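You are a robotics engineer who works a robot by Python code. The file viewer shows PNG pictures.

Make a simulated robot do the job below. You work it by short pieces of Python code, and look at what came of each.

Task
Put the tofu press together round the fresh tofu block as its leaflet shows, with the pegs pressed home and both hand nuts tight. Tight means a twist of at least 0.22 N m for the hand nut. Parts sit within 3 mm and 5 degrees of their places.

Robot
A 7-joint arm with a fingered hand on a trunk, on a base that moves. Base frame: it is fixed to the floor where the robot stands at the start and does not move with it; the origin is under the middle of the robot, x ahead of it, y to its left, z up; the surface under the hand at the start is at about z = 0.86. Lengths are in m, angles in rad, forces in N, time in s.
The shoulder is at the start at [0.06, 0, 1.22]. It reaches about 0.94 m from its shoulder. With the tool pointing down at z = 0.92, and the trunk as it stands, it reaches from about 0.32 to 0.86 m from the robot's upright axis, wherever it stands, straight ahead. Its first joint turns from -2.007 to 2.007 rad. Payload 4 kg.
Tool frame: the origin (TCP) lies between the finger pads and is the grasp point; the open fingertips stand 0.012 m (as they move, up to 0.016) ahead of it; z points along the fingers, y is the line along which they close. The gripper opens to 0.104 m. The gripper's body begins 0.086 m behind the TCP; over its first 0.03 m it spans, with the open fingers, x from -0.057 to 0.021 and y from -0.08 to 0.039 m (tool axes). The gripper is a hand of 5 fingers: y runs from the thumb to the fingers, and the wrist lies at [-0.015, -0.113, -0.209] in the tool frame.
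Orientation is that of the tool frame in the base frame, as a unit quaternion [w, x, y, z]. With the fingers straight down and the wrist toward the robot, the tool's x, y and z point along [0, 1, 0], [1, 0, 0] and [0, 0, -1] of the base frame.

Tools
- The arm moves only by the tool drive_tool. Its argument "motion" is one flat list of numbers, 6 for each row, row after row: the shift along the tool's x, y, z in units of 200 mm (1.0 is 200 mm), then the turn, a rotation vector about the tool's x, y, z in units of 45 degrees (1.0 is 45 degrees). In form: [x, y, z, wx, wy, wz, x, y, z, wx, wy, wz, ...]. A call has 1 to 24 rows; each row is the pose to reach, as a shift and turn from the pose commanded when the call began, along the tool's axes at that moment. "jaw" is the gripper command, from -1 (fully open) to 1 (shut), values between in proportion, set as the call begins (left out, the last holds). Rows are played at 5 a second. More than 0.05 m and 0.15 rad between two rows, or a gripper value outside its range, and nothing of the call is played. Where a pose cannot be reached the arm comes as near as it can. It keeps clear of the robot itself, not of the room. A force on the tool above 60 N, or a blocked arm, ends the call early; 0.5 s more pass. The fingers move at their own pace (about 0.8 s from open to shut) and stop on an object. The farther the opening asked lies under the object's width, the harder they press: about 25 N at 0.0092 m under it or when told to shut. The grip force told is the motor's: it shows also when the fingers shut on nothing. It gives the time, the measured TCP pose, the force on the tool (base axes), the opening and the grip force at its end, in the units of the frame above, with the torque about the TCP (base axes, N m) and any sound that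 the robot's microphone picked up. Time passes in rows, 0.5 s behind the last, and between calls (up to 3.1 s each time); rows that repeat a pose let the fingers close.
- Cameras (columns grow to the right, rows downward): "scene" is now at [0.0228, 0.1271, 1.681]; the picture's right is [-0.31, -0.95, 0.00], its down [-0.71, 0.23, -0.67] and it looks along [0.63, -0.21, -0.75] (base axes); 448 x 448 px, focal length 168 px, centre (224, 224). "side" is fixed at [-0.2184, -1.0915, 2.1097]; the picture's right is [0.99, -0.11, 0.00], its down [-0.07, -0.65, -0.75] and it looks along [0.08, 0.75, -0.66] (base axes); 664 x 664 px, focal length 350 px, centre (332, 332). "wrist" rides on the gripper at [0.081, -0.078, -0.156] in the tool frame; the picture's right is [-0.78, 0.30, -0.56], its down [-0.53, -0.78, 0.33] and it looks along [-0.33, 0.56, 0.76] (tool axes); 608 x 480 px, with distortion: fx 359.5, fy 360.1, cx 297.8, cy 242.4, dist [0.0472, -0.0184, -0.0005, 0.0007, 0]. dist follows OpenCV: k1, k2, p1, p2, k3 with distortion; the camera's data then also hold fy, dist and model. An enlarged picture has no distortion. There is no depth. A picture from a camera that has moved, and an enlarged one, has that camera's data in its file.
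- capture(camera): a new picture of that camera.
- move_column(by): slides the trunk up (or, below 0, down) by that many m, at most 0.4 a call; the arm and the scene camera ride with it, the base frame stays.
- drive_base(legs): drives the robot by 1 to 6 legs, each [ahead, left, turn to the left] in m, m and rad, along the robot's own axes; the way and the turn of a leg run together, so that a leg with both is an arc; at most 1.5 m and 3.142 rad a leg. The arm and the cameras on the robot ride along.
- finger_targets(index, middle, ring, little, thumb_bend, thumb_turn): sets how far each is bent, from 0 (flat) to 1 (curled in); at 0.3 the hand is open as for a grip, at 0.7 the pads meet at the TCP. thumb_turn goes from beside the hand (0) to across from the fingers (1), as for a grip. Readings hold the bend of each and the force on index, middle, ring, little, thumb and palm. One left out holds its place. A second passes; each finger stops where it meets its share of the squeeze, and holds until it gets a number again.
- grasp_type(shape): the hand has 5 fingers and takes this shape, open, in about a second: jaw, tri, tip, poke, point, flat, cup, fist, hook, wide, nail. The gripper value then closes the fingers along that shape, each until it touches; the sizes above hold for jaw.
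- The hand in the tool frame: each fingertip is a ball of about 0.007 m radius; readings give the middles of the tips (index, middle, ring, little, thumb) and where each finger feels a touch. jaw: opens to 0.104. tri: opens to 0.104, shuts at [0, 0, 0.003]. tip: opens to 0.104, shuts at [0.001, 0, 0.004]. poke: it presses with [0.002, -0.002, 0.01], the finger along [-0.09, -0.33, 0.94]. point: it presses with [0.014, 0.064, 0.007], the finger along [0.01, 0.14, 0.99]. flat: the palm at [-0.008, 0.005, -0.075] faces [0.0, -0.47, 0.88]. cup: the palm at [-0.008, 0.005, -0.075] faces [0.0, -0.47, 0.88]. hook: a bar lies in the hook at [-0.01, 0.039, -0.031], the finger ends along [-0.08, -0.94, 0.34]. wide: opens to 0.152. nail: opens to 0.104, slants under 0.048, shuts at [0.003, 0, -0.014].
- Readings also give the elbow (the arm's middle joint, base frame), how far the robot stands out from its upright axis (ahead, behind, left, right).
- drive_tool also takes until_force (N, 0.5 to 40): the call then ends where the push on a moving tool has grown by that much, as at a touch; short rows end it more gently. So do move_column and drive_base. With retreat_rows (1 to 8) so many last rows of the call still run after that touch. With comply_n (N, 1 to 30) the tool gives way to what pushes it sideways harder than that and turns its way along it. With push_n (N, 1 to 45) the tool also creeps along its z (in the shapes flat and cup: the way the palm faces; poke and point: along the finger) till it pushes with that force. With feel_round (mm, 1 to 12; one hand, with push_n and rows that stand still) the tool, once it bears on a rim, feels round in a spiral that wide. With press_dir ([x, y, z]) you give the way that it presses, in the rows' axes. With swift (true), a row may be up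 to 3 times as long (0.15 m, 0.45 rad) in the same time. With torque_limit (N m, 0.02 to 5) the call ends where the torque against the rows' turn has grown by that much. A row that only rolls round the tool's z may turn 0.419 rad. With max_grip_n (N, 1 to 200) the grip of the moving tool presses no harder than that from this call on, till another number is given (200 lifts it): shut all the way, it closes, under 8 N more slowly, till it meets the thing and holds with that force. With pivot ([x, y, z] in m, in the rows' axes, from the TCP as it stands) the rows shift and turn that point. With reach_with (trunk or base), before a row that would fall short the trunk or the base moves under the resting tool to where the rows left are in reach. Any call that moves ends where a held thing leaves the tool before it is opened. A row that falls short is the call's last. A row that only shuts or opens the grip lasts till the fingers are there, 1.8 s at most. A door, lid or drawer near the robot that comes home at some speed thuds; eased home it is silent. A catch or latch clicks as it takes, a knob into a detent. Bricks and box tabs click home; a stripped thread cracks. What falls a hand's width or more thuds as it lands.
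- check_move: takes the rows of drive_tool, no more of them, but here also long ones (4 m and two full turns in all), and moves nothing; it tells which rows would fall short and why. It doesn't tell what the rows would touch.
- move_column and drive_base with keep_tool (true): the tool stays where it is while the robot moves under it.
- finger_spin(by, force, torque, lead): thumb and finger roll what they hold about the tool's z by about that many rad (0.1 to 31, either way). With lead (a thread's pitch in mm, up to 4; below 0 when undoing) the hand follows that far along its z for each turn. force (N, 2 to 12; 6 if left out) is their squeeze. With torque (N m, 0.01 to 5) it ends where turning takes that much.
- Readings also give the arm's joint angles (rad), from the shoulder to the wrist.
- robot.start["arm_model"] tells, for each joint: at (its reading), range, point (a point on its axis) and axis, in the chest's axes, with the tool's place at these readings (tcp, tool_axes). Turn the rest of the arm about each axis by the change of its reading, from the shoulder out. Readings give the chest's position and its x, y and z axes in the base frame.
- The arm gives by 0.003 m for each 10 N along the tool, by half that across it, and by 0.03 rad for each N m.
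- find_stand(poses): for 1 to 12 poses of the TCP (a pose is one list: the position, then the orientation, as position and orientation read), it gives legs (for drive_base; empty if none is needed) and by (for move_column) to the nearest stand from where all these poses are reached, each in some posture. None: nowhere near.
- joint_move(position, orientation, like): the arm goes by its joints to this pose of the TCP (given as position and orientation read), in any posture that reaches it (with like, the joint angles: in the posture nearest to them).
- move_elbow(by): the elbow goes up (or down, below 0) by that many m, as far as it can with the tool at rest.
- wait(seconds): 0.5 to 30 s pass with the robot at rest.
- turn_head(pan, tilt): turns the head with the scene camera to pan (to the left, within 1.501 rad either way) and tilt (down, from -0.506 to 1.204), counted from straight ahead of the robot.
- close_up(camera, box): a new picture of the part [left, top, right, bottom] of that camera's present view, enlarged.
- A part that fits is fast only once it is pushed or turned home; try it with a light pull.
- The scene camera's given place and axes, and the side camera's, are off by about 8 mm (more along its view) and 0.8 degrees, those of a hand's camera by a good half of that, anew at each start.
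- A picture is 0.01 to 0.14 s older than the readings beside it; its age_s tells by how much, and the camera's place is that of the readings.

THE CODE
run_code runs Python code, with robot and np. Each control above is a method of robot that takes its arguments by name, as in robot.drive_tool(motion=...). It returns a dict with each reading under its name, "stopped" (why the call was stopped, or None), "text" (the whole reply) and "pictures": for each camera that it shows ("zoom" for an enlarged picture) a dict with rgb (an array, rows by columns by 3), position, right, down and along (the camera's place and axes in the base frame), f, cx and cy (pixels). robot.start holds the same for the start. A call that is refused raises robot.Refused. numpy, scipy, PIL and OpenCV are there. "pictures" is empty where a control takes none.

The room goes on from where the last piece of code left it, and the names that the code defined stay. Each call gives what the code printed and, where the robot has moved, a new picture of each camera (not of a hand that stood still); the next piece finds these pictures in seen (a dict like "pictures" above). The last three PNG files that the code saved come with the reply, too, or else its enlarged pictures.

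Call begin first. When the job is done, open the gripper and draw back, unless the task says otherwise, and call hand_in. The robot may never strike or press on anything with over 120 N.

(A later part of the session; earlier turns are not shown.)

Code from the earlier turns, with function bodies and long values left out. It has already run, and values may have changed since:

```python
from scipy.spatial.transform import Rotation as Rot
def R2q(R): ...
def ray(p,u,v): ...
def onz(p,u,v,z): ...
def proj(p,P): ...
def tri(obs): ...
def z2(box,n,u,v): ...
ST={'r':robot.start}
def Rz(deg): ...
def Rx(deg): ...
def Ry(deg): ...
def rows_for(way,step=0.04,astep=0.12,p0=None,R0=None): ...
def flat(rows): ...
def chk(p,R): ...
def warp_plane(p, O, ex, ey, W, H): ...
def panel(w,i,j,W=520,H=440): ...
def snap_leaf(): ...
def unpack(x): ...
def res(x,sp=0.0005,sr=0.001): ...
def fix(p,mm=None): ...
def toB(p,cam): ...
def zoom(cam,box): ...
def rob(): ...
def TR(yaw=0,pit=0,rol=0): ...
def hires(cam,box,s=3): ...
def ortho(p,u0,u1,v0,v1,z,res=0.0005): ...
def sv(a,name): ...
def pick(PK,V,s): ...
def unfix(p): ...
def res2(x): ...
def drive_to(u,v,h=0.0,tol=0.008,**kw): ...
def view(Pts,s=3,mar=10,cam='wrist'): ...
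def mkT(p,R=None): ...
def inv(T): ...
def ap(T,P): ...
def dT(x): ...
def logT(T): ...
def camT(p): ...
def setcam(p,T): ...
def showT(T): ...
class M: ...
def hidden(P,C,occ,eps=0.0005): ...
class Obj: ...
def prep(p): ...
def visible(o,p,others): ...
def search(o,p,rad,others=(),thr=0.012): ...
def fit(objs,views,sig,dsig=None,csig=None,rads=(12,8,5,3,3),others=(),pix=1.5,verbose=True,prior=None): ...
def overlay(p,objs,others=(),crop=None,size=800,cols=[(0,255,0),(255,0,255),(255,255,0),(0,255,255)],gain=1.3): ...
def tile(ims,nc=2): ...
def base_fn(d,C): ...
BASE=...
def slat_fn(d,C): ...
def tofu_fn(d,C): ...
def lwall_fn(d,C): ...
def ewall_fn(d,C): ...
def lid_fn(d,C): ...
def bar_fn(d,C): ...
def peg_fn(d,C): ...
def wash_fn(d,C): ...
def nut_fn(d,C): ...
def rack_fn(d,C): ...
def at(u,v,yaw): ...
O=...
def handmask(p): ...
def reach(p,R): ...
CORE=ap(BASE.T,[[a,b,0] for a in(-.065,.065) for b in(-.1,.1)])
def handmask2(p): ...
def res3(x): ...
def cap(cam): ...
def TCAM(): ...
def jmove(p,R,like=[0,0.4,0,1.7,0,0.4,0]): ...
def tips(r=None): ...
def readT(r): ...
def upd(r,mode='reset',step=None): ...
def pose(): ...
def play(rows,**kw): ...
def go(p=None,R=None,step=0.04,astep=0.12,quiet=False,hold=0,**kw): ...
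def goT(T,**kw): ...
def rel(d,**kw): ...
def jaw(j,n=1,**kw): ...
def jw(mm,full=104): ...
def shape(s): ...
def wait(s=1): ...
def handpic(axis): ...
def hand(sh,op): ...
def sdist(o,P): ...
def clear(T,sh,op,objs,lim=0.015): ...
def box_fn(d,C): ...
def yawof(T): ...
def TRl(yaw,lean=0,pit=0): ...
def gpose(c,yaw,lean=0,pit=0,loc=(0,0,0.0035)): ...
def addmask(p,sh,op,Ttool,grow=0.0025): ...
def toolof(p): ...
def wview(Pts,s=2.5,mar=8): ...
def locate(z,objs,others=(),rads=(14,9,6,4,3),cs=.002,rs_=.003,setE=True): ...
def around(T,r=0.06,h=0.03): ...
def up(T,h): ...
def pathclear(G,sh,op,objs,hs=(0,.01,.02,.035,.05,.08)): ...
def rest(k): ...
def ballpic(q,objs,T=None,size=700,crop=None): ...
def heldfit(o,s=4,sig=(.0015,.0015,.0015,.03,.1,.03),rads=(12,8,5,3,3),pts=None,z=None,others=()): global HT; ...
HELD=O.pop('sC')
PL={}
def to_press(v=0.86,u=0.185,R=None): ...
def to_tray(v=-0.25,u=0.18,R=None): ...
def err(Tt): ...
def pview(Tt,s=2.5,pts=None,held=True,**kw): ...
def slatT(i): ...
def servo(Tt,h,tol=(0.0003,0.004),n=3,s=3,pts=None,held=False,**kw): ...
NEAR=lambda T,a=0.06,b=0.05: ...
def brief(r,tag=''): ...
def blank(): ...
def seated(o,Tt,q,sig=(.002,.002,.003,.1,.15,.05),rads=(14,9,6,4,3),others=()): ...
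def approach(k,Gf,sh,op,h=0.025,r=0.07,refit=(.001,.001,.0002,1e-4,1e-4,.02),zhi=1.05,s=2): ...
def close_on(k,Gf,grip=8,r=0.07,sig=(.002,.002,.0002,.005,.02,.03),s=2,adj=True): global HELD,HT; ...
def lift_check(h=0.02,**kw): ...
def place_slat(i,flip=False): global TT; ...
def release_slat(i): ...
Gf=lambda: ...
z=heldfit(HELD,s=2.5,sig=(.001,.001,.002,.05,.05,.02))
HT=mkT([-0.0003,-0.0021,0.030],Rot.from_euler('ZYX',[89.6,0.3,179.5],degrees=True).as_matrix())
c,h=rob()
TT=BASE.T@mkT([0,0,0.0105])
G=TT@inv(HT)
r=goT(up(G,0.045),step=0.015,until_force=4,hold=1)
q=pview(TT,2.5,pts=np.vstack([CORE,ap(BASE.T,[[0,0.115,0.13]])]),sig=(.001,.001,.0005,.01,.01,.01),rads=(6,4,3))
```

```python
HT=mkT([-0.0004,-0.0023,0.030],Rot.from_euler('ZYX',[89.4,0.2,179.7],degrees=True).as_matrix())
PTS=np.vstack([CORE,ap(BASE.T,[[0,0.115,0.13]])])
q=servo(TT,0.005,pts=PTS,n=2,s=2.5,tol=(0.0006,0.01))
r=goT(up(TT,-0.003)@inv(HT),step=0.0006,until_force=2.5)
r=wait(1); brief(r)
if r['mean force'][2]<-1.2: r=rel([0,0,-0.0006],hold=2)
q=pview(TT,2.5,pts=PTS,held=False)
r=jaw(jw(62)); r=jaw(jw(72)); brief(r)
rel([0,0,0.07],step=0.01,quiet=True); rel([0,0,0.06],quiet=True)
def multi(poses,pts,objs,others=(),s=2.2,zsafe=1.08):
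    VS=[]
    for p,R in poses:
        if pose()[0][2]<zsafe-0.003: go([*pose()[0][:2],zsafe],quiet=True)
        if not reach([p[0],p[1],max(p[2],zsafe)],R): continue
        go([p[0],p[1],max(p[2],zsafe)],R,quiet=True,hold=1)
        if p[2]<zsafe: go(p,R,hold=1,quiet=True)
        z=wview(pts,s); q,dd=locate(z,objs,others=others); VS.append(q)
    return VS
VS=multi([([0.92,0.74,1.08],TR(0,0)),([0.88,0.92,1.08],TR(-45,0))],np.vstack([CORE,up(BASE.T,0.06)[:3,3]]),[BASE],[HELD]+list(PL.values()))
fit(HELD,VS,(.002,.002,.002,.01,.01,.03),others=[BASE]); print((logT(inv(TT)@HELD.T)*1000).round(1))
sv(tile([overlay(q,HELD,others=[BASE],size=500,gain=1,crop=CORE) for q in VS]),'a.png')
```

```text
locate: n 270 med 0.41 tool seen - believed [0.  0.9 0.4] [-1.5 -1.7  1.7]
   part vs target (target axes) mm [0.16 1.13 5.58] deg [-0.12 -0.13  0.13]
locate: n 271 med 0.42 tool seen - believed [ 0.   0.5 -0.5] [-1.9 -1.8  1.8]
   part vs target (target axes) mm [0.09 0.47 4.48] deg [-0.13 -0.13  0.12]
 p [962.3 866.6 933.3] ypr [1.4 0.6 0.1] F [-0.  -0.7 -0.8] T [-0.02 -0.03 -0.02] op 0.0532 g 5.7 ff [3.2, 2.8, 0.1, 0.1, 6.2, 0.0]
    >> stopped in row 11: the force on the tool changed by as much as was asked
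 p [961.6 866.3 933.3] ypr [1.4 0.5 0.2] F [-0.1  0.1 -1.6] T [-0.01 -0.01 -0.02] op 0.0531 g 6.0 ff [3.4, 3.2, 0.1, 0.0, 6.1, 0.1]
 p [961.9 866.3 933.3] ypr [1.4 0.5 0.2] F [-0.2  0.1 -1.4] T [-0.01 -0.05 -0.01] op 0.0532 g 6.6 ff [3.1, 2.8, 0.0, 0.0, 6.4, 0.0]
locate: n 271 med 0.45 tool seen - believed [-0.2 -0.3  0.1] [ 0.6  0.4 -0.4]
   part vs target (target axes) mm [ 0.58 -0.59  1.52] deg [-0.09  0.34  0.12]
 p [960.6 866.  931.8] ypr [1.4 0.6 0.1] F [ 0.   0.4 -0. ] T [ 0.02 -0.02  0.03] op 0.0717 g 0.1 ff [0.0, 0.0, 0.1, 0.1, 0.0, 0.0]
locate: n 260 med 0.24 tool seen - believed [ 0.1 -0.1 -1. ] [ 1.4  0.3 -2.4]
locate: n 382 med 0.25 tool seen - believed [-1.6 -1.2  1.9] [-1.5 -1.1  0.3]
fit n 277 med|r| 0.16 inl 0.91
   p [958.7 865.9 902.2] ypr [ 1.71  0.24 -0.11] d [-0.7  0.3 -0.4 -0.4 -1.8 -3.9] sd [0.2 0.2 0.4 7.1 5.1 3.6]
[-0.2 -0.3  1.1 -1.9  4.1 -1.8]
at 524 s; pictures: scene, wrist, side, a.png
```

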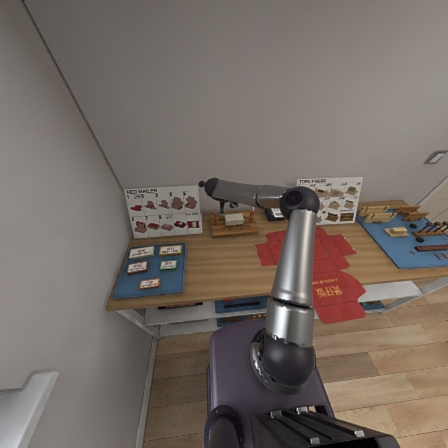

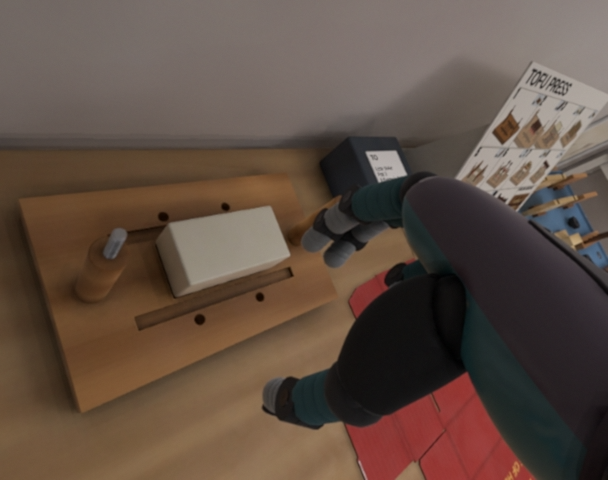

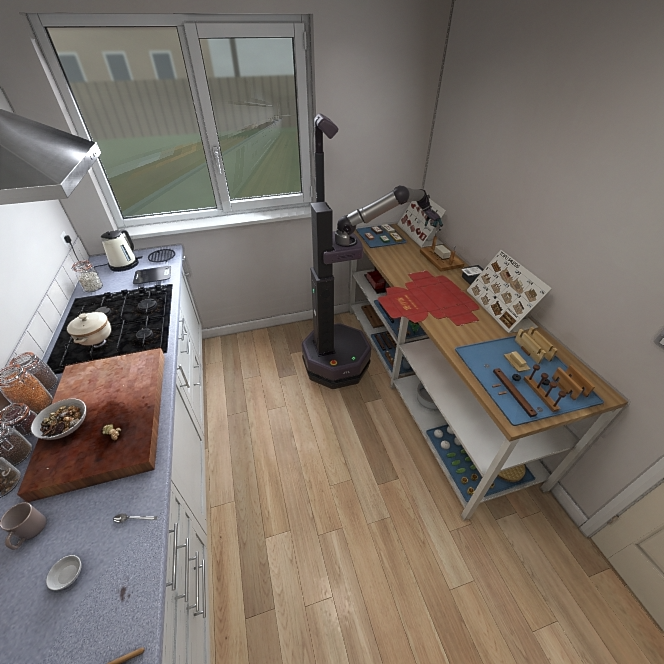

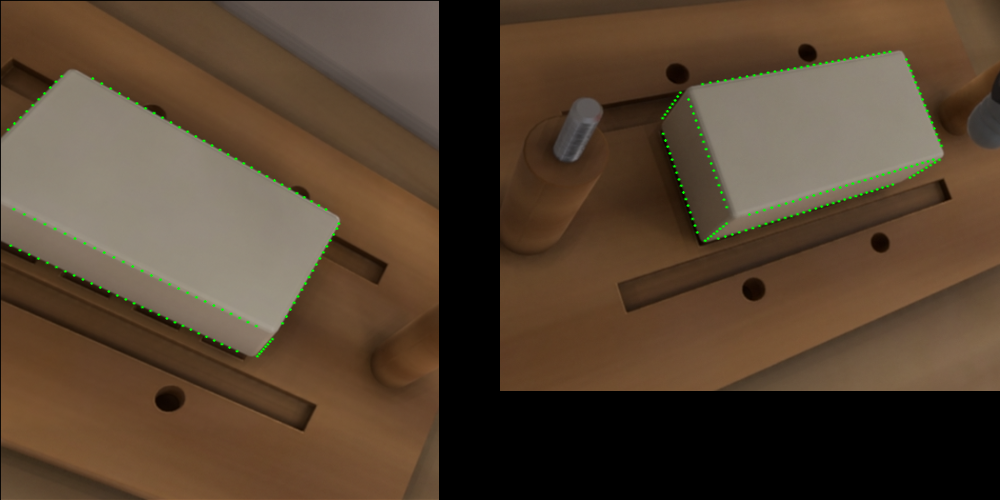

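```python
PL['tofu']=HELD
to_tray(-0.12)
def wallG(k,h): return lambda: gpose(ap(O[k].T,[0,0,h]),yawof(O[k].T),0,loc=(-0.0003,-0.001,0.0035))
Gf=wallG('w1',0.0675)
q=approach('w1',Gf,'tri',28,h=0.03,r=0.11)
q=close_on('w1',Gf,grip=12,r=0.11,sig=(.002,.001,.0002,.003,.03,.02))
r=rel([0,0,0.025],step=0.002,until_force=5,hold=2)
z=heldfit(HELD,s=2.5,sig=(.001,.001,.001,.02,.03,.02)); print(ST['r'].get('touch'))
sv(ballpic(z,[HELD],toolof(z),size=700),'a.png')
```

```text
p [ 705.5  859.3 1120.9] ypr [-0.2  0.1  0.1] F [ 0.  -0.5 -0.4] T [ 0.01 -0.01 -0.01] op 0.072 g 0.0 ff [0.0, 0.0, 0.0, 0.0, 0.0, 0.1]
   J [0.079, 0.23, 0.038, 2.039, 0.089, 0.229, -0.122]
robot (array([ 0.1568, -0.1203,  1.2138]), np.float64(-0.02056320698413394))
robot (array([ 0.1793, -0.1207,  1.2134]), np.float64(-0.02056320698413394))
clear {}
 p [897.7 -95.6 967.6] ypr [-1.7 -0.2  0.1] F [-0.5 -0.6 -0.2] T [ 0.02 -0.02  0.02] op 0.0288 g 0.1 ff [0.1, 0.0, 0.0, 0.1, 0.0, 0.0]
locate: n 351 med 0.20 tool seen - believed [0.4 0.4 0.7] [-0.8 -0.7  0.8]
fit n 139 med|r| 0.17 inl 0.94
   p [896.8 -96.4 865. ] ypr [-1.87  0.    0.  ] d [-0.   0.   0.   0.   0.  -0.4] sd [0.2 0.1 0.2 0.1 0.1 2.4]
J [-0.066, 0.96, -0.068, 1.36, 0.056, 0.173, 0.024] elbow [0.5355, -0.0097, 1.4144]
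 p [896.9 -97.6 935.2] ypr [-2.1  0.2  0. ] F [-0.9  0.2  0.3] T [-0.02  0.    0.03] op 0.0288 g 0.0 ff [0.0, 0.1, 0.1, 0.0, 0.1, 0.0]
locate: n 298 med 0.25 tool seen - believed [-1.3 -0.4  0.5] [-1.   2.2 -1.9]
 p [897.9 -97.3 935.6] ypr [-2.1  0.2 -0.2] F [-0.1 -0.1  0.2] T [-0.01 -0.01  0.  ] op 0.0073 g 11.9 ff [4.8, 5.3, 0.0, 0.0, 9.8, 0.0]
   touch [[0.0084, 0.0041, 0.0041], [-0.0096, 0.0036, 0.0036], None, None, [-0.0012, -0.0082, 0.0031]]
locate: n 172 med 0.27 tool seen - believed [ 0.1 -0.2 -0. ] [-0.8  0.4 -0.3]
fit n 134 med|r| 0.15 inl 0.93
   p [896.  -96.5 865. ] ypr [-2.24 -0.64  0.03] d [ -0.8  -0.2   0.    0.4 -11.2  -6.3] sd [0.2 0.2 0.2 2.4 3.7 1.9]
in hand p [-0.1 -1.9 70.9] ypr [  90.32    0.68 -179.91]
 p [896.6 -97.1 960.7] ypr [-2.1  0.2 -0.2] F [ 0.5  0.2 -1.1] T [ 0.02 -0.01 -0.03] op 0.0061 g 11.8 ff [5.6, 5.8, 0.0, 0.0, 11.5, 0.0]
fit n 147 med|r| 0.16 inl 0.94
   p [894.8 -96.9 889.9] ypr [-2.31 -0.08 -0.  ] d [-1.  -0.3  0.  -0.4  9.2 -0.7] sd [0.2 0.2 0.4 3.1 2.6 1.8]
   in hand p [-0.4 -2.9 70.8] ypr [  90.36    0.16 -179.94] change [-1.  -0.3  0. ] [-0.   0.5 -0. ]
[[0.0094, 0.0038, 0.0038], [-0.0088, 0.0036, 0.0029], None, None, [0.0004, -0.008, 0.0032]]
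at 550 s; pictures: scene, wrist, side, a.png
```

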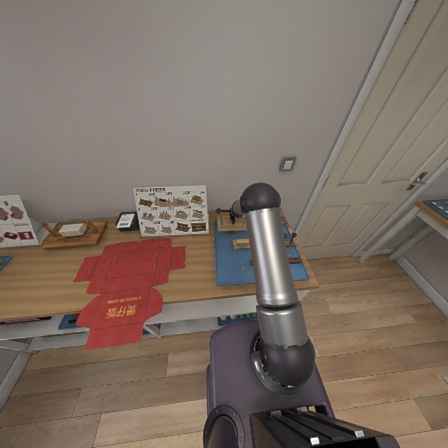

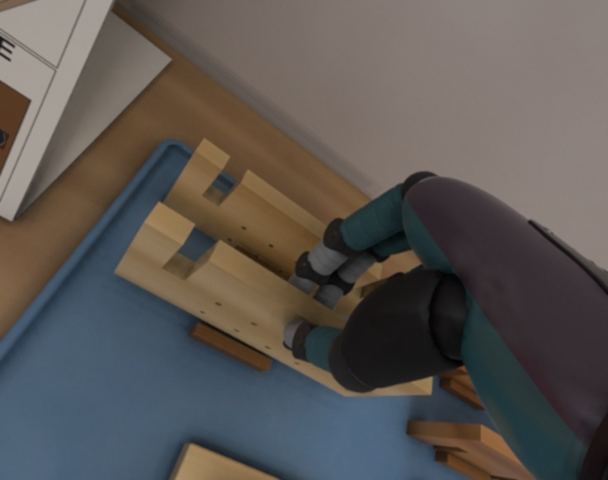

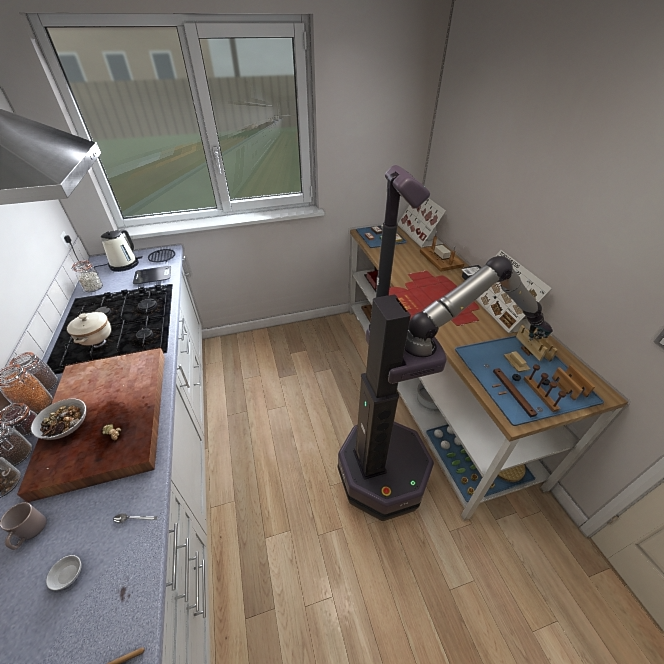

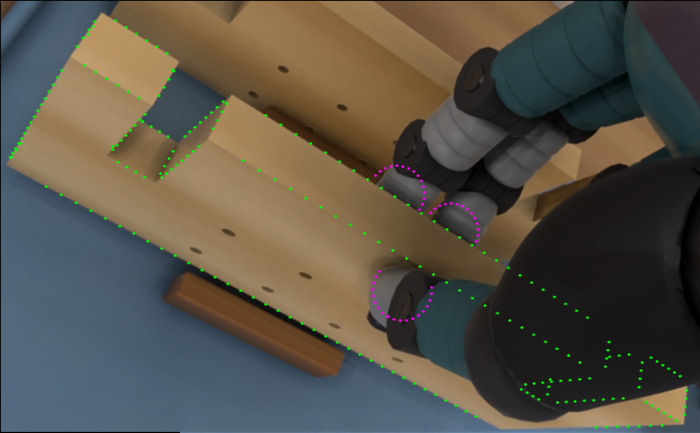

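```python
to_press(u=0.19)
TT=BASE.T@mkT([BASE.dims['ga'],0,-0.005]); G=TT@inv(HT)
print(pathclear(G,'tri',24,{'B':BASE,'tofu':PL['tofu']}))
H=G.copy();H[2,3]=1.10; assert reach(H[:3,3],H[:3,:3]) and reach(G[:3,3],G[:3,:3])
goT(H,quiet=True); r=goT(up(G,0.07),step=0.02,until_force=3,hold=1)
PTS=ap(BASE.T,[[a,b,0] for a in(-.065,.065) for b in(-.1,.13)]+[[0,0.115,0.13]])
q=pview(TT,2.5,pts=PTS,sig=(.001,.001,.0005,.01,.02,.01),rads=(8,5,3,3))
r=goT(up(TT,0.02)@inv(HT),step=0.01,until_force=3,hold=1)
q=pview(TT,2.5,pts=PTS,sig=(.0005,.0005,.0005,.005,.01,.005),rads=(5,3,3))
print(ST['r']['joint angles'],ST['r']['elbow'])
sv(overlay(q,[BASE,HELD,PL['tofu']],others=PL.values(),size=900,gain=1.2),'a.png')
```

```text
robot (array([0.1486, 0.8573, 1.2145]), np.float64(0.5559510903321456))
robot (array([0.1912, 0.8615, 1.2146]), np.float64(-0.0026413458117495736))
[0.012, 0.267, -0.03, 2.059, 0.056, 0.173, -0.056] [0.1867, 0.904, 1.5527]
{'tofu': (2.6, [0, -19, 3], 0)}
 p [1002.6  866.9 1029.2] ypr [ 2.2  0.  -0.2] F [-0.2 -0.4 -1.2] T [0.   0.02 0.  ] op 0.0059 g 11.9 ff [4.7, 6.2, 0.1, 0.0, 11.2, 0.0]
locate: n 438 med 0.44 tool seen - believed [ 0.9 -0.   0. ] [-0.1  0.8 -1.4]
fit n 158 med|r| 0.27 inl 0.94
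   p [1000.5  867.5  957. ] ypr [ 0.43 -0.57  0.11] d [  0.5   0.7   0.1   2.6 -10.3 -22.3] sd [0.2 0.2 0.3 3.  2.7 1.7]
   in hand p [ 0.3 -2.4 70.7] ypr [  91.64    0.74 -179.78] change [0.5 0.7 0.1] [ 0.1 -0.6 -1.3]
   part vs target (target axes) mm [ 2.19 -0.03 71.36] deg [ 0.11 -0.57 -1.38]
 p [1001.1  866.3  977.5] ypr [ 3.6  0.8 -0.2] F [ 0.4  0.5 -0.7] T [-0.03  0.02  0.02] op 0.0062 g 12.7 ff [5.2, 6.0, 0.1, 0.1, 11.1, 0.0]
locate: n 287 med 0.35 tool seen - believed [ 0.2 -0.7 -0.8] [-0.2  2.2  1.7]
fit n 75 med|r| 1.24 inl 0.57
   p [998.6 866.7 904.7] ypr [ 1.83  0.53 -0.13] d [ 0.2  0.2  0.1 -2.3  7.  -1.7] sd [0.3 0.2 0.5 3.5 5.9 3.7]
   in hand p [ 0.5 -2.3 70.6] ypr [  91.74    0.34 -179.91] change [0.2 0.2 0.1] [-0.1  0.4 -0.1]
   part vs target (target axes) mm [ 0.26 -0.76 19.14] deg [-0.13  0.53  0.02]
[0.038, 1.197, 0.037, 0.827, 0.047, 0.485, -0.133] [0.4155, 0.936, 1.3395]
at 569 s; pictures: scene, wrist, side, a.png
```

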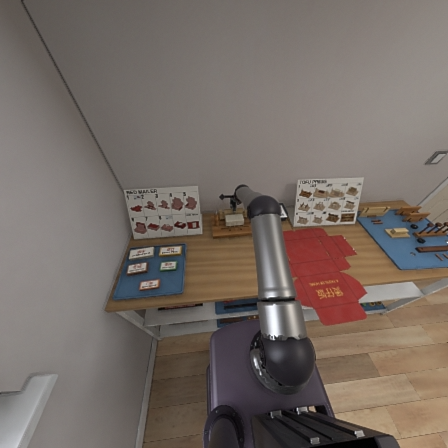

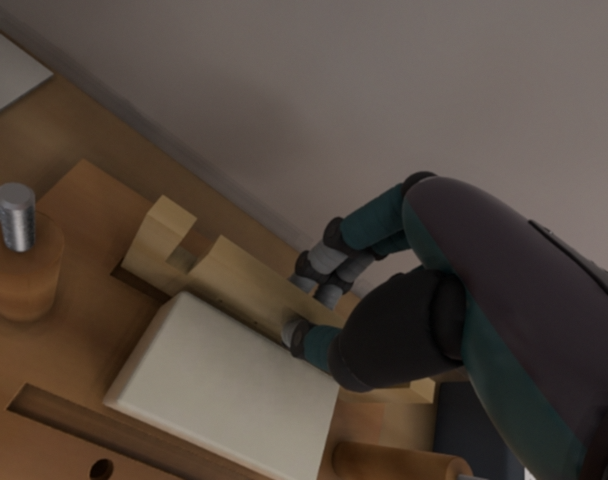

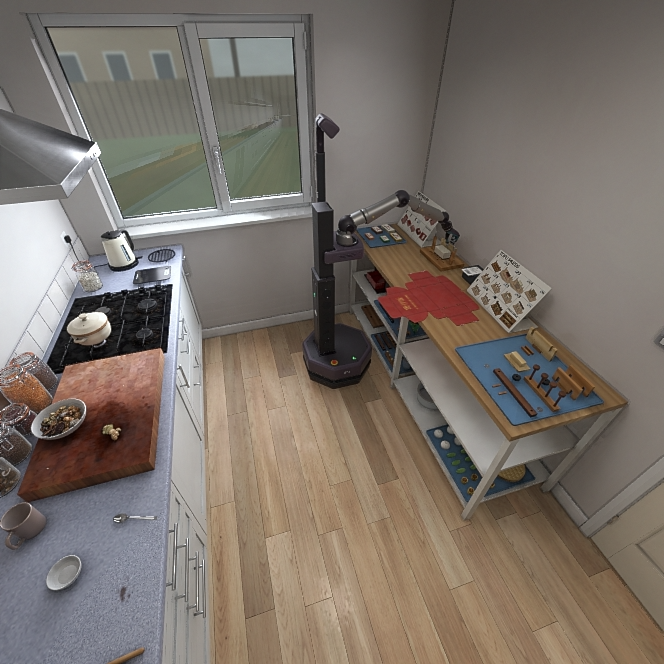

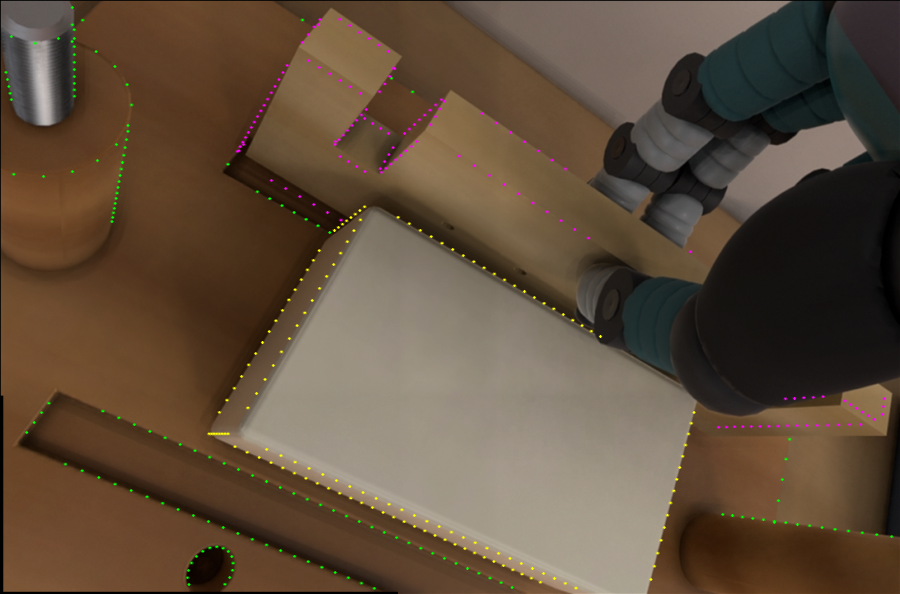

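```python
OTH=[BASE,PL['tofu']]
heldfit(HELD,z=q,sig=(.002,.002,.001,.01,.03,.03),rads=(20,14,9,6,4,3),others=OTH); err(TT)
a1=overlay(q,[HELD],others=OTH,size=800,gain=1.2)
for k in range(3):
    r=wait(1.5); print(r['finger forces'],tips()[[0,1,4]].round(1).tolist(),r['touch'])
    z=heldfit(HELD,s=2,sig=(.002,.002,.001,.01,.03,.03),rads=(14,9,6,4,3),others=OTH)
sv(tile([a1,overlay(z,[HELD],others=OTH,size=800,gain=1.2)],1),'a.png')
```

```text
fit n 129 med|r| 0.39 inl 0.87
   p [998.8 865.2 904.9] ypr [ 0.07 -0.09 -1.3 ] d [  0.2  -1.5   0.2 -20.4 -10.4 -30.8] sd [0.3 0.3 0.5 4.2 4.2 2.2]
   in hand p [-1.1 -2.1 70.4] ypr [ 93.5    0.95 178.94] change [ 0.2 -1.5  0.2] [-1.2 -0.6 -1.8]
   part vs target (target axes) mm [ 0.5  -2.28 19.33] deg [-1.3  -0.07 -1.74]
[4.9, 6.1, 0.0, 0.1, 11.1, 0.0] [[9.0, 9.9, 3.9], [-8.0, 7.3, 2.8], [1.5, -13.4, 3.3]] [[0.0106, 0.0041, 0.004], [-0.0083, 0.0036, 0.0022], None, None, [0.0015, -0.0078, 0.0029]]
fit n 119 med|r| 0.46 inl 0.75
   p [998.5 866.1 904.4] ypr [ 1.1   0.52 -0.51] d [-0.4  0.9 -0.4 13.7 10.4 18.1] sd [0.4 0.4 0.7 6.2 5.9 3.6]
   in hand p [-0.2 -2.4 70.8] ypr [ 92.47   0.34 179.71] change [-0.4  0.9 -0.4] [0.8 0.6 1. ]
[5.1, 6.0, 0.0, 0.0, 11.1, 0.0] [[9.0, 9.9, 3.9], [-8.0, 7.3, 2.8], [1.5, -13.4, 3.3]] [[0.01, 0.0045, 0.0042], [-0.0077, 0.0034, 0.0031], None, None, [0.0015, -0.0088, 0.0027]]
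fit n 122 med|r| 0.25 inl 0.91
   p [998.5 866.8 904.7] ypr [1.43 0.42 0.11] d [ 0.   0.7  0.2 10.8 -1.8  5.7] sd [0.3 0.3 0.5 4.2 5.3 2.7]
   in hand p [ 0.6 -2.4 70.6] ypr [  92.14    0.45 -179.67] change [0.  0.7 0.2] [ 0.6 -0.1  0.3]
[5.0, 6.2, 0.0, 0.0, 11.1, 0.1] [[9.0, 9.9, 3.9], [-8.0, 7.3, 2.8], [1.5, -13.4, 3.3]] [[0.0095, 0.005, 0.0041], [-0.008, 0.004, 0.0028], None, None, [0.0006, -0.0079, 0.0031]]
fit n 127 med|r| 0.21 inl 0.91
   p [998.4 867.  904.8] ypr [1.52 0.34 0.29] d [-0.   0.2  0.2  3.2 -1.3  1.5] sd [0.3 0.2 0.5 3.6 5.  2.4]
   in hand p [ 0.8 -2.4 70.4] ypr [  92.06    0.52 -179.49] change [-0.   0.2  0.2] [ 0.2 -0.1  0.1]
at 573 s; pictures: scene, wrist, side, a.png
```

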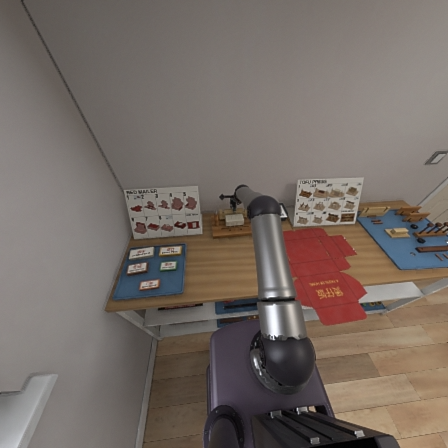

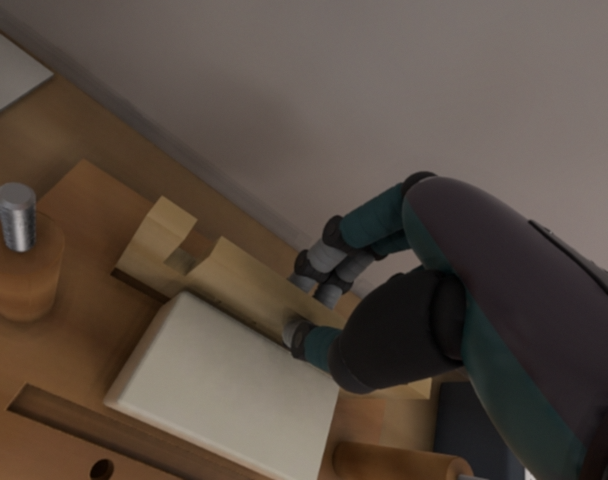

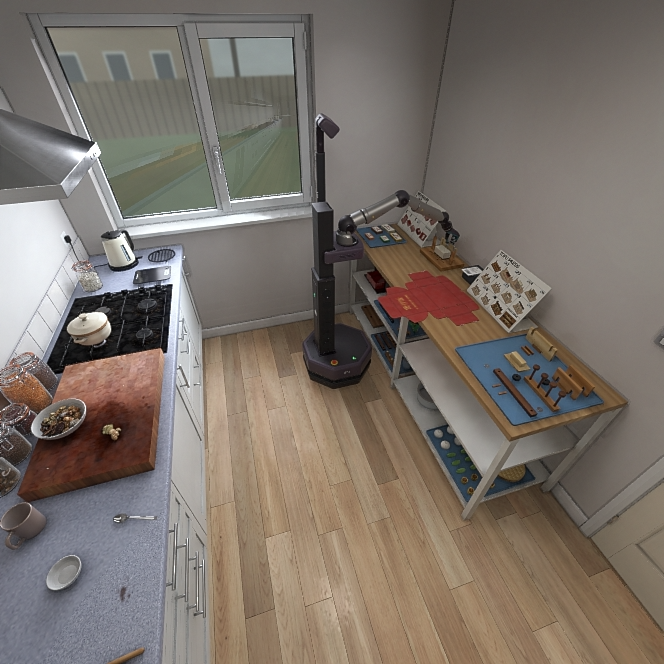

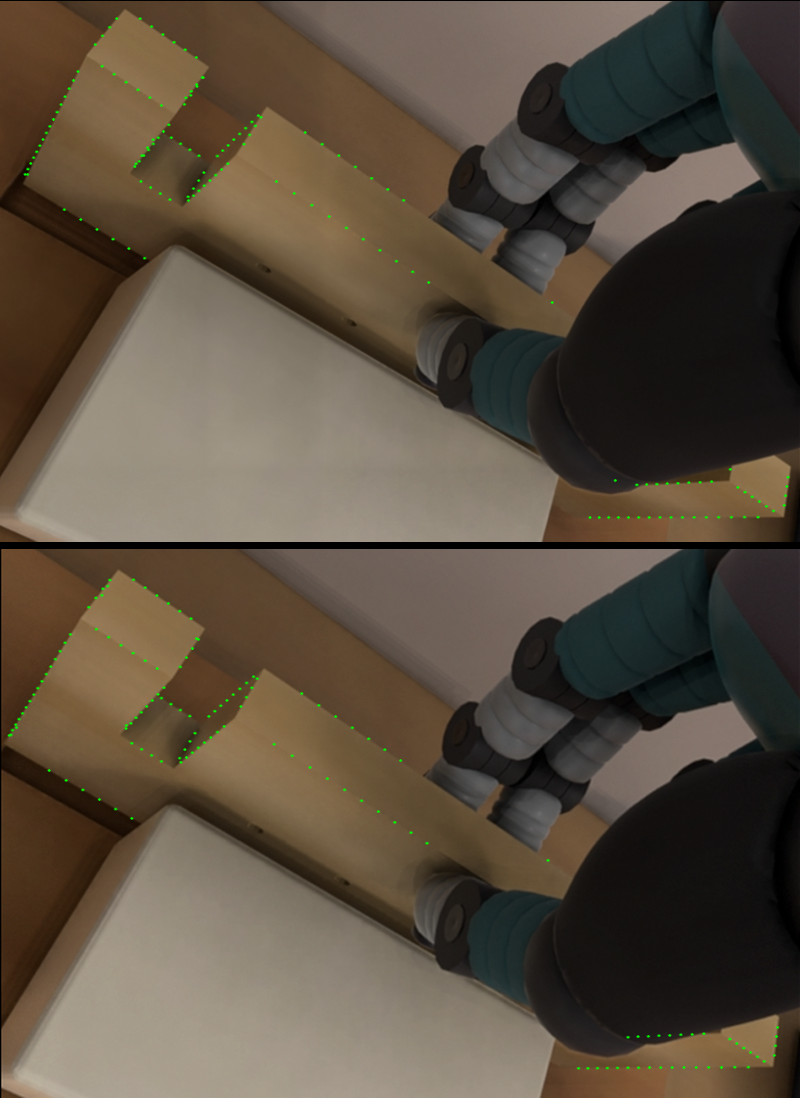

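```python
def pview(Tt,s=2.5,pts=None,held=True,**kw):
    HELD.T=ST['E']@HT
    z=wview(np.vstack([CORE if pts is None else pts,HELD.geo(ST['E'][:3,3])[0]]),s,3)
    q,dd=locate(z,[BASE]+list(PL.values()),others=[HELD])
    if held: heldfit(HELD,z=q,others=[BASE]+list(PL.values()),**kw)
    else: HELD.T=ST['E']@HT
    err(Tt); return q
def servo2(Tt,h,tol=(0.0004,0.0004,0.004),n=3,s=2.2,pts=None,settle=3,**kw):
    for it in range(n):
        goT(up(Tt,h)@inv(HT),step=0.002,astep=0.01,until_force=3,quiet=True); wait(settle)
        q=pview(Tt,s,pts=pts,**kw); e=logT(inv(up(Tt,h))@ST['E']@HT)
        if abs(e[0])<tol[0] and abs(e[1])<tol[1] and abs(e[5])<tol[2]: break
    return q
WS=dict(sig=(.001,.001,.0004,.01,.015,.015),rads=(9,6,4,3))
q=servo2(TT,0.007,pts=PTS,**WS)
r=goT(up(TT,-0.001)@inv(HT),step=0.0005,until_force=2.5); wait(1)
q=pview(TT,2.2,pts=PTS,**WS)
sv(overlay(q,[HELD],others=OTH,size=800,gain=1.2),'a.png')
```

```text
locate: n 269 med 0.31 tool seen - believed [-0.   1.5 -0.2] [ 2.  -0.3 -3.5]
fit n 128 med|r| 0.24 inl 0.95
   p [999.2 869.6 892.3] ypr [ 0.99 -0.67  0.26] d [  0.9   0.3  -0.1   2.  -10.8 -10. ] sd [0.3 0.2 0.3 3.2 4.3 2. ]
   in hand p [ 1.  -1.5 70.5] ypr [  92.64    1.14 -179.36] change [ 0.9  0.3 -0.1] [ 0.1 -0.6 -0.6]
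   part vs target (target axes) mm [1.03 2.09 6.67] deg [ 0.26 -0.67 -0.82]
locate: n 285 med 0.25 tool seen - believed [-1.   0.1 -0.5] [-1.6 -0.8 -0.2]
fit n 129 med|r| 0.24 inl 0.91
   p [997.4 867.5 892. ] ypr [ 2.03 -0.12 -0.02] d [ 0.1  0.1 -0.1  1.8 -1.1  4.2] sd [0.3 0.2 0.3 3.3 4.2 1.9]
   in hand p [ 1.1 -1.4 70.6] ypr [  92.4     1.2  -179.27] change [ 0.1  0.1 -0.1] [ 0.1 -0.1  0.2]
   part vs target (target axes) mm [-0.85  0.02  6.44] deg [-0.02 -0.12  0.22]
locate: n 283 med 0.24 tool seen - believed [ 0.4 -0.5  0.5] [-1.7 -1.   2.4]
fit n 128 med|r| 0.24 inl 0.91
   p [998.6 866.8 893.1] ypr [ 1.82  0.1  -0.12] d [-0.1 -0.  -0.  -0.2  3.1 -2.6] sd [0.3 0.2 0.3 3.2 4.2 1.9]
   in hand p [ 1.1 -1.6 70.6] ypr [  92.54    1.02 -179.28] change [-0.1 -0.  -0. ] [-0.   0.2 -0.2]
   part vs target (target axes) mm [ 0.33 -0.71  7.52] deg [-0.12  0.1   0.01]
 p [1000.1  868.1  958.4] ypr [ 4.4  1.1 -0.8] F [-0.  -0.1  0.6] T [-0.04 -0.03 -0.01] op 0.0069 g 11.5 ff [4.7, 6.9, 0.0, 0.0, 11.5, 0.0]
    >> stopped in row 18: the force on the tool changed by as much as was asked
locate: n 283 med 0.35 tool seen - believed [ 0.5  0.7 -0. ] [0.6 0.7 0.2]
fit n 123 med|r| 0.85 inl 0.78
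   p [997.7 866.8 887.2] ypr [ 2.13  0.14 -0.68] d [-0.5 -0.9  0.  -9.7  2.5  4.5] sd [0.4 0.3 0.4 5.  6.8 2.6]
   in hand p [ 0.2 -2.1 70.6] ypr [  92.29    0.88 -179.84] change [-0.5 -0.9  0. ] [-0.6  0.1  0.3]
   part vs target (target axes) mm [-0.56 -0.6   1.57] deg [-0.68  0.14  0.32]
at 591 s; pictures: scene, wrist, side, a.png
```

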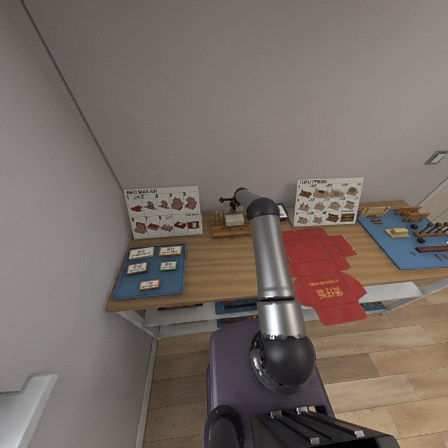

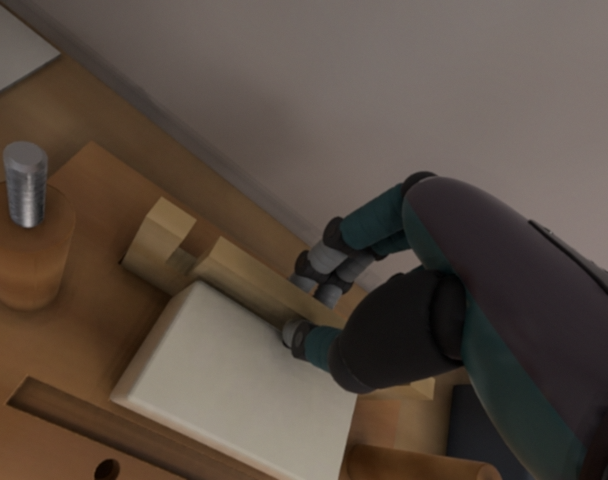

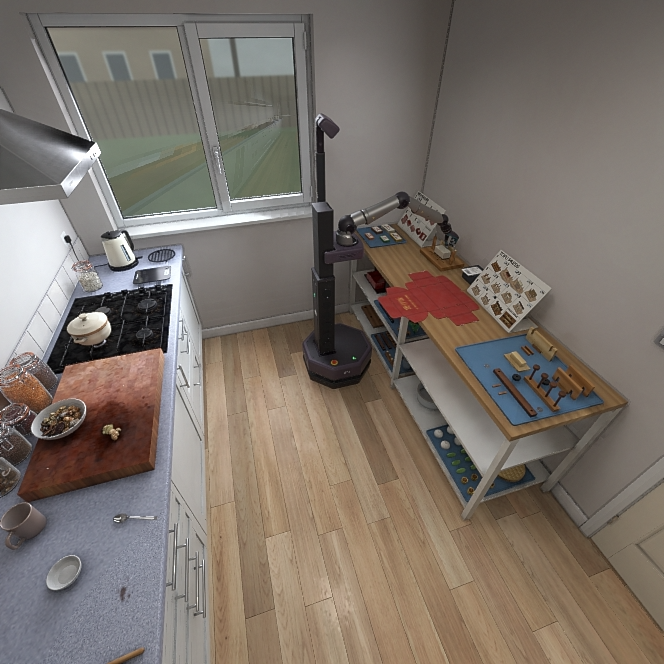

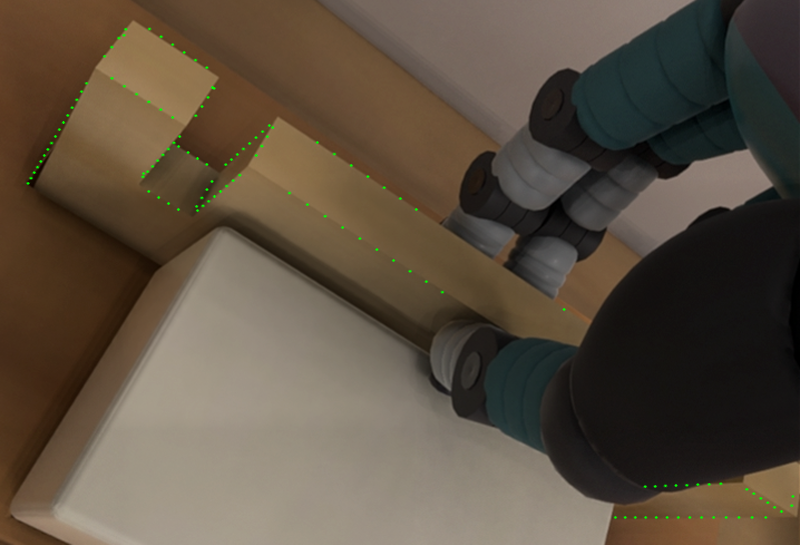

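```python
print(ST['r']['touch'])
r=jaw(jw(22)); brief(r)
r=rel([0,0,0.03],step=0.004,until_force=3); rel([0,0,0.08],quiet=True)
HELD.T=TT@mkT([0,0,0.001])
BOX=ap(BASE.T,[[a,b,c] for a in(-.065,.065) for b in(-.1,.1) for c in(0,.07)])
VS=multi([([0.90,0.72,1.09],TR(0,0)),([0.88,0.92,1.08],TR(-45,0))],BOX,[BASE,PL['tofu']],[HELD]+list(PL.values()))
fit(HELD,VS,(.002,.002,.002,.02,.05,.02),others=OTH); e=logT(inv(TT)@HELD.T); print((e[:3]*1000).round(1),np.degrees(e[3:]).round(2))
sv(tile([overlay(q,HELD,others=OTH,size=600,gain=1.2) for q in VS]),'a.png')
```

```text
[[0.0089, 0.0051, 0.0043], [-0.0079, 0.0044, 0.0031], None, None, [-0.0001, -0.0089, 0.0028]]
 p [1000.   867.3  958.4] ypr [ 4.4  1.1 -0.8] F [ 0.1 -0.   0.1] T [ 0.    0.01 -0.03] op 0.0217 g 0.0 ff [0.0, 0.1, 0.0, 0.0, 0.1, 0.0]
 p [999.6 866.3 986.1] ypr [ 4.4  1.1 -0.8] F [0.1 0.3 0. ] T [-0.   -0.02  0.02] op 0.0205 g 0.1 ff [0.0, 0.0, 0.0, 0.0, 0.0, 0.0]
locate: n 349 med 0.19 tool seen - believed [-0.4  0.1 -0.9] [ 0.4  1.4 -0.6]
locate: n 469 med 0.33 tool seen - believed [ 0.7 -0.5  1.6] [ 1.6 -2.6  0.5]
fit n 370 med|r| 0.33 inl 0.95
   p [997.8 866.  887.8] ypr [ 1.96  0.16 -1.63] d [ -0.6  -1.4   1.2 -28.4   2.8   2.7] sd [0.6 0.3 0.3 3.9 8.3 2.2]
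[-0.6 -1.4  2.2] [-1.63  0.16  0.16]
at 600 s; pictures: scene, wrist, side, a.png
```

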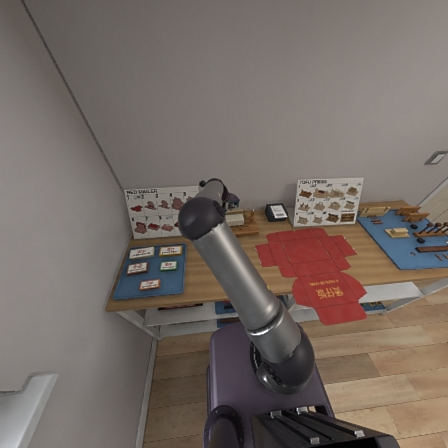

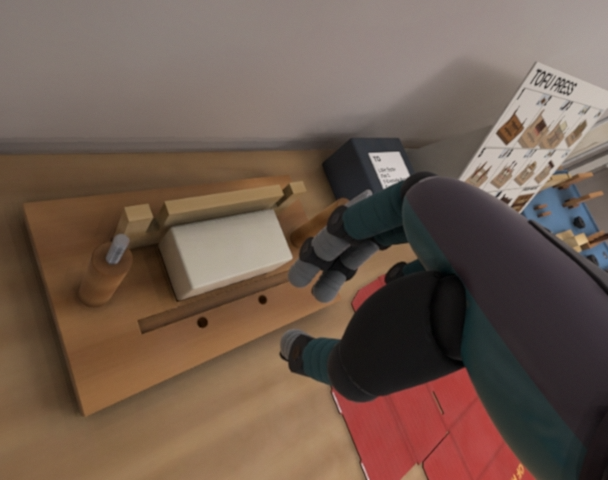

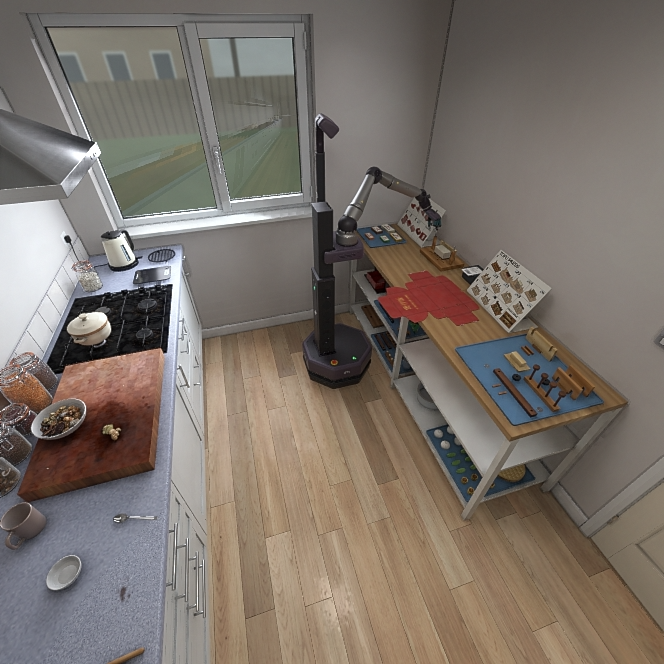

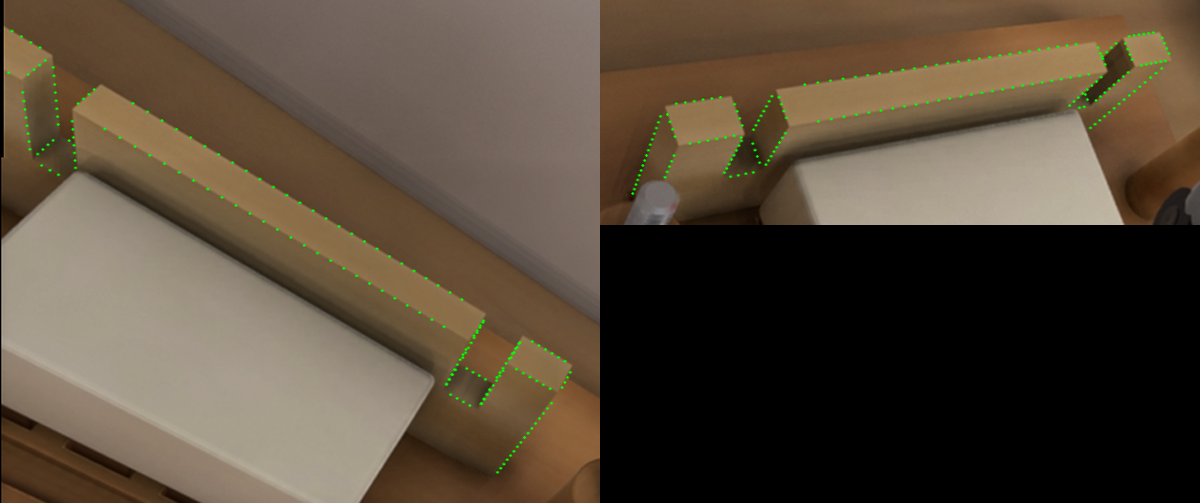

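```python
G=gpose(ap(HELD.T,[0,0,0.069]),yawof(HELD.T),0,loc=(-0.0003,-0.002,0.0035))
H=G.copy();H[2,3]=1.09; goT(H,quiet=True,jaw=jw(26)); goT(up(G,0.025),step=0.02,until_force=3,hold=1,quiet=True)
z=wview(np.vstack([PTS,BOX]),2.2); q,dd=locate(z,[BASE,PL['tofu']],others=[HELD])
goT(G,step=0.004,until_force=3,hold=1)
r=jaw(1,max_grip_n=10); brief(r); HT=inv(ST['E'])@HELD.T
q=pview(TT,2.2,pts=PTS,**WS)
Tn=ST['E']@HT; Tn[:3,3]+=BASE.T[:3,:3]@[0,0.0022,0.001]
r=goT(Tn@inv(HT),step=0.0005,hold=3)
q=pview(TT,2.2,pts=PTS,**WS)
r=goT(TT@mkT([0,0.0005,0.0008])@inv(HT),step=0.0004,astep=0.004,until_force=3); wait(1)
q=pview(TT,2.2,pts=PTS,**WS)
sv(overlay(q,[HELD],others=OTH,size=800,gain=1.2),'a.png')
```

```text
locate: n 333 med 0.35 tool seen - believed [-0.7  0.3 -0.7] [ 1.6  1.4 -0.8]
 p [999.8 869.3 959.6] ypr [ 1.9 -0.   0.2] F [ 0.5 -0.6 -0.2] T [ 0.    0.02 -0.02] op 0.0255 g 0.0 ff [0.0, 0.0, 0.1, 0.1, 0.0, 0.0]
 p [999.8 869.1 959.3] ypr [ 1.9 -0.   0.2] F [-0.  -0.2  0.2] T [ 0.03 -0.05  0.02] op 0.0067 g 9.8 ff [4.3, 5.3, 0.0, 0.1, 9.4, 0.1]
locate: n 275 med 0.39 tool seen - believed [ 0.3  0.2 -1.3] [ 2.3  2.3 -1.1]
fit n 112 med|r| 0.36 inl 0.90
   p [998.4 865.6 886.5] ypr [ 1.75  1.22 -1.7 ] d [ 0.4 -0.8  0.1 -3.8 16.3 -2.1] sd [0.4 0.3 0.4 4.  6.8 2.6]
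   in hand p [-3.2 -1.8 72.3] ypr [ 90.14  -1.09 178.14] change [ 0.4 -0.8  0.1] [-0.2  0.9 -0.1]
   part vs target (target axes) mm [ 0.07 -1.86  0.85] deg [-1.7   1.22 -0.04]
 p [999.7 869.8 960.9] ypr [ 1.9 -0.   0.2] F [ 0.1 -0.  -0. ] T [-0.01  0.   -0.01] op 0.0053 g 9.8 ff [5.2, 5.6, 0.0, 0.0, 10.8, 0.0]
locate: n 274 med 0.35 tool seen - believed [ 0.6 -0.2 -0.2] [0.5 0.6 0.1]
fit n 109 med|r| 0.17 inl 0.93
   p [998.7 867.6 887.4] ypr [ 1.95  1.11 -1.65] d [-0.2  0.1  0.   0.3 -2.3  3.4] sd [0.4 0.2 0.4 3.7 6.3 2.3]
   in hand p [-3.1 -2.  72.2] ypr [ 89.94  -0.97 178.16] change [-0.2  0.1  0. ] [ 0.  -0.1  0.2]
   part vs target (target axes) mm [0.47 0.11 1.83] deg [-1.65  1.11  0.15]
 p [998.4 868.2 959.3] ypr [ 1.8 -1.3  1.3] F [-0.6  0.1  0. ] T [-0.01 -0.01  0.  ] op 0.0053 g 9.7 ff [5.4, 5.6, 0.0, 0.1, 10.9, 0.0]
locate: n 268 med 0.37 tool seen - believed [0.3 0.2 0.9] [-4.8 -3.3  2.8]
fit n 109 med|r| 0.16 inl 0.93
   p [998.8 867.7 887.5] ypr [ 1.99 -0.2  -0.38] d [-0.1 -0.   0.  -0.7  0.3  0. ] sd [0.4 0.2 0.4 3.7 6.3 2.2]
   in hand p [-3.1 -2.  72.2] ypr [ 89.94  -0.98 178.11] change [-0.1 -0.   0. ] [-0.  0.  0.]
   part vs target (target axes) mm [0.57 0.18 1.86] deg [-0.38 -0.2   0.18]
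at 616 s; pictures: scene, wrist, side, a.png
```

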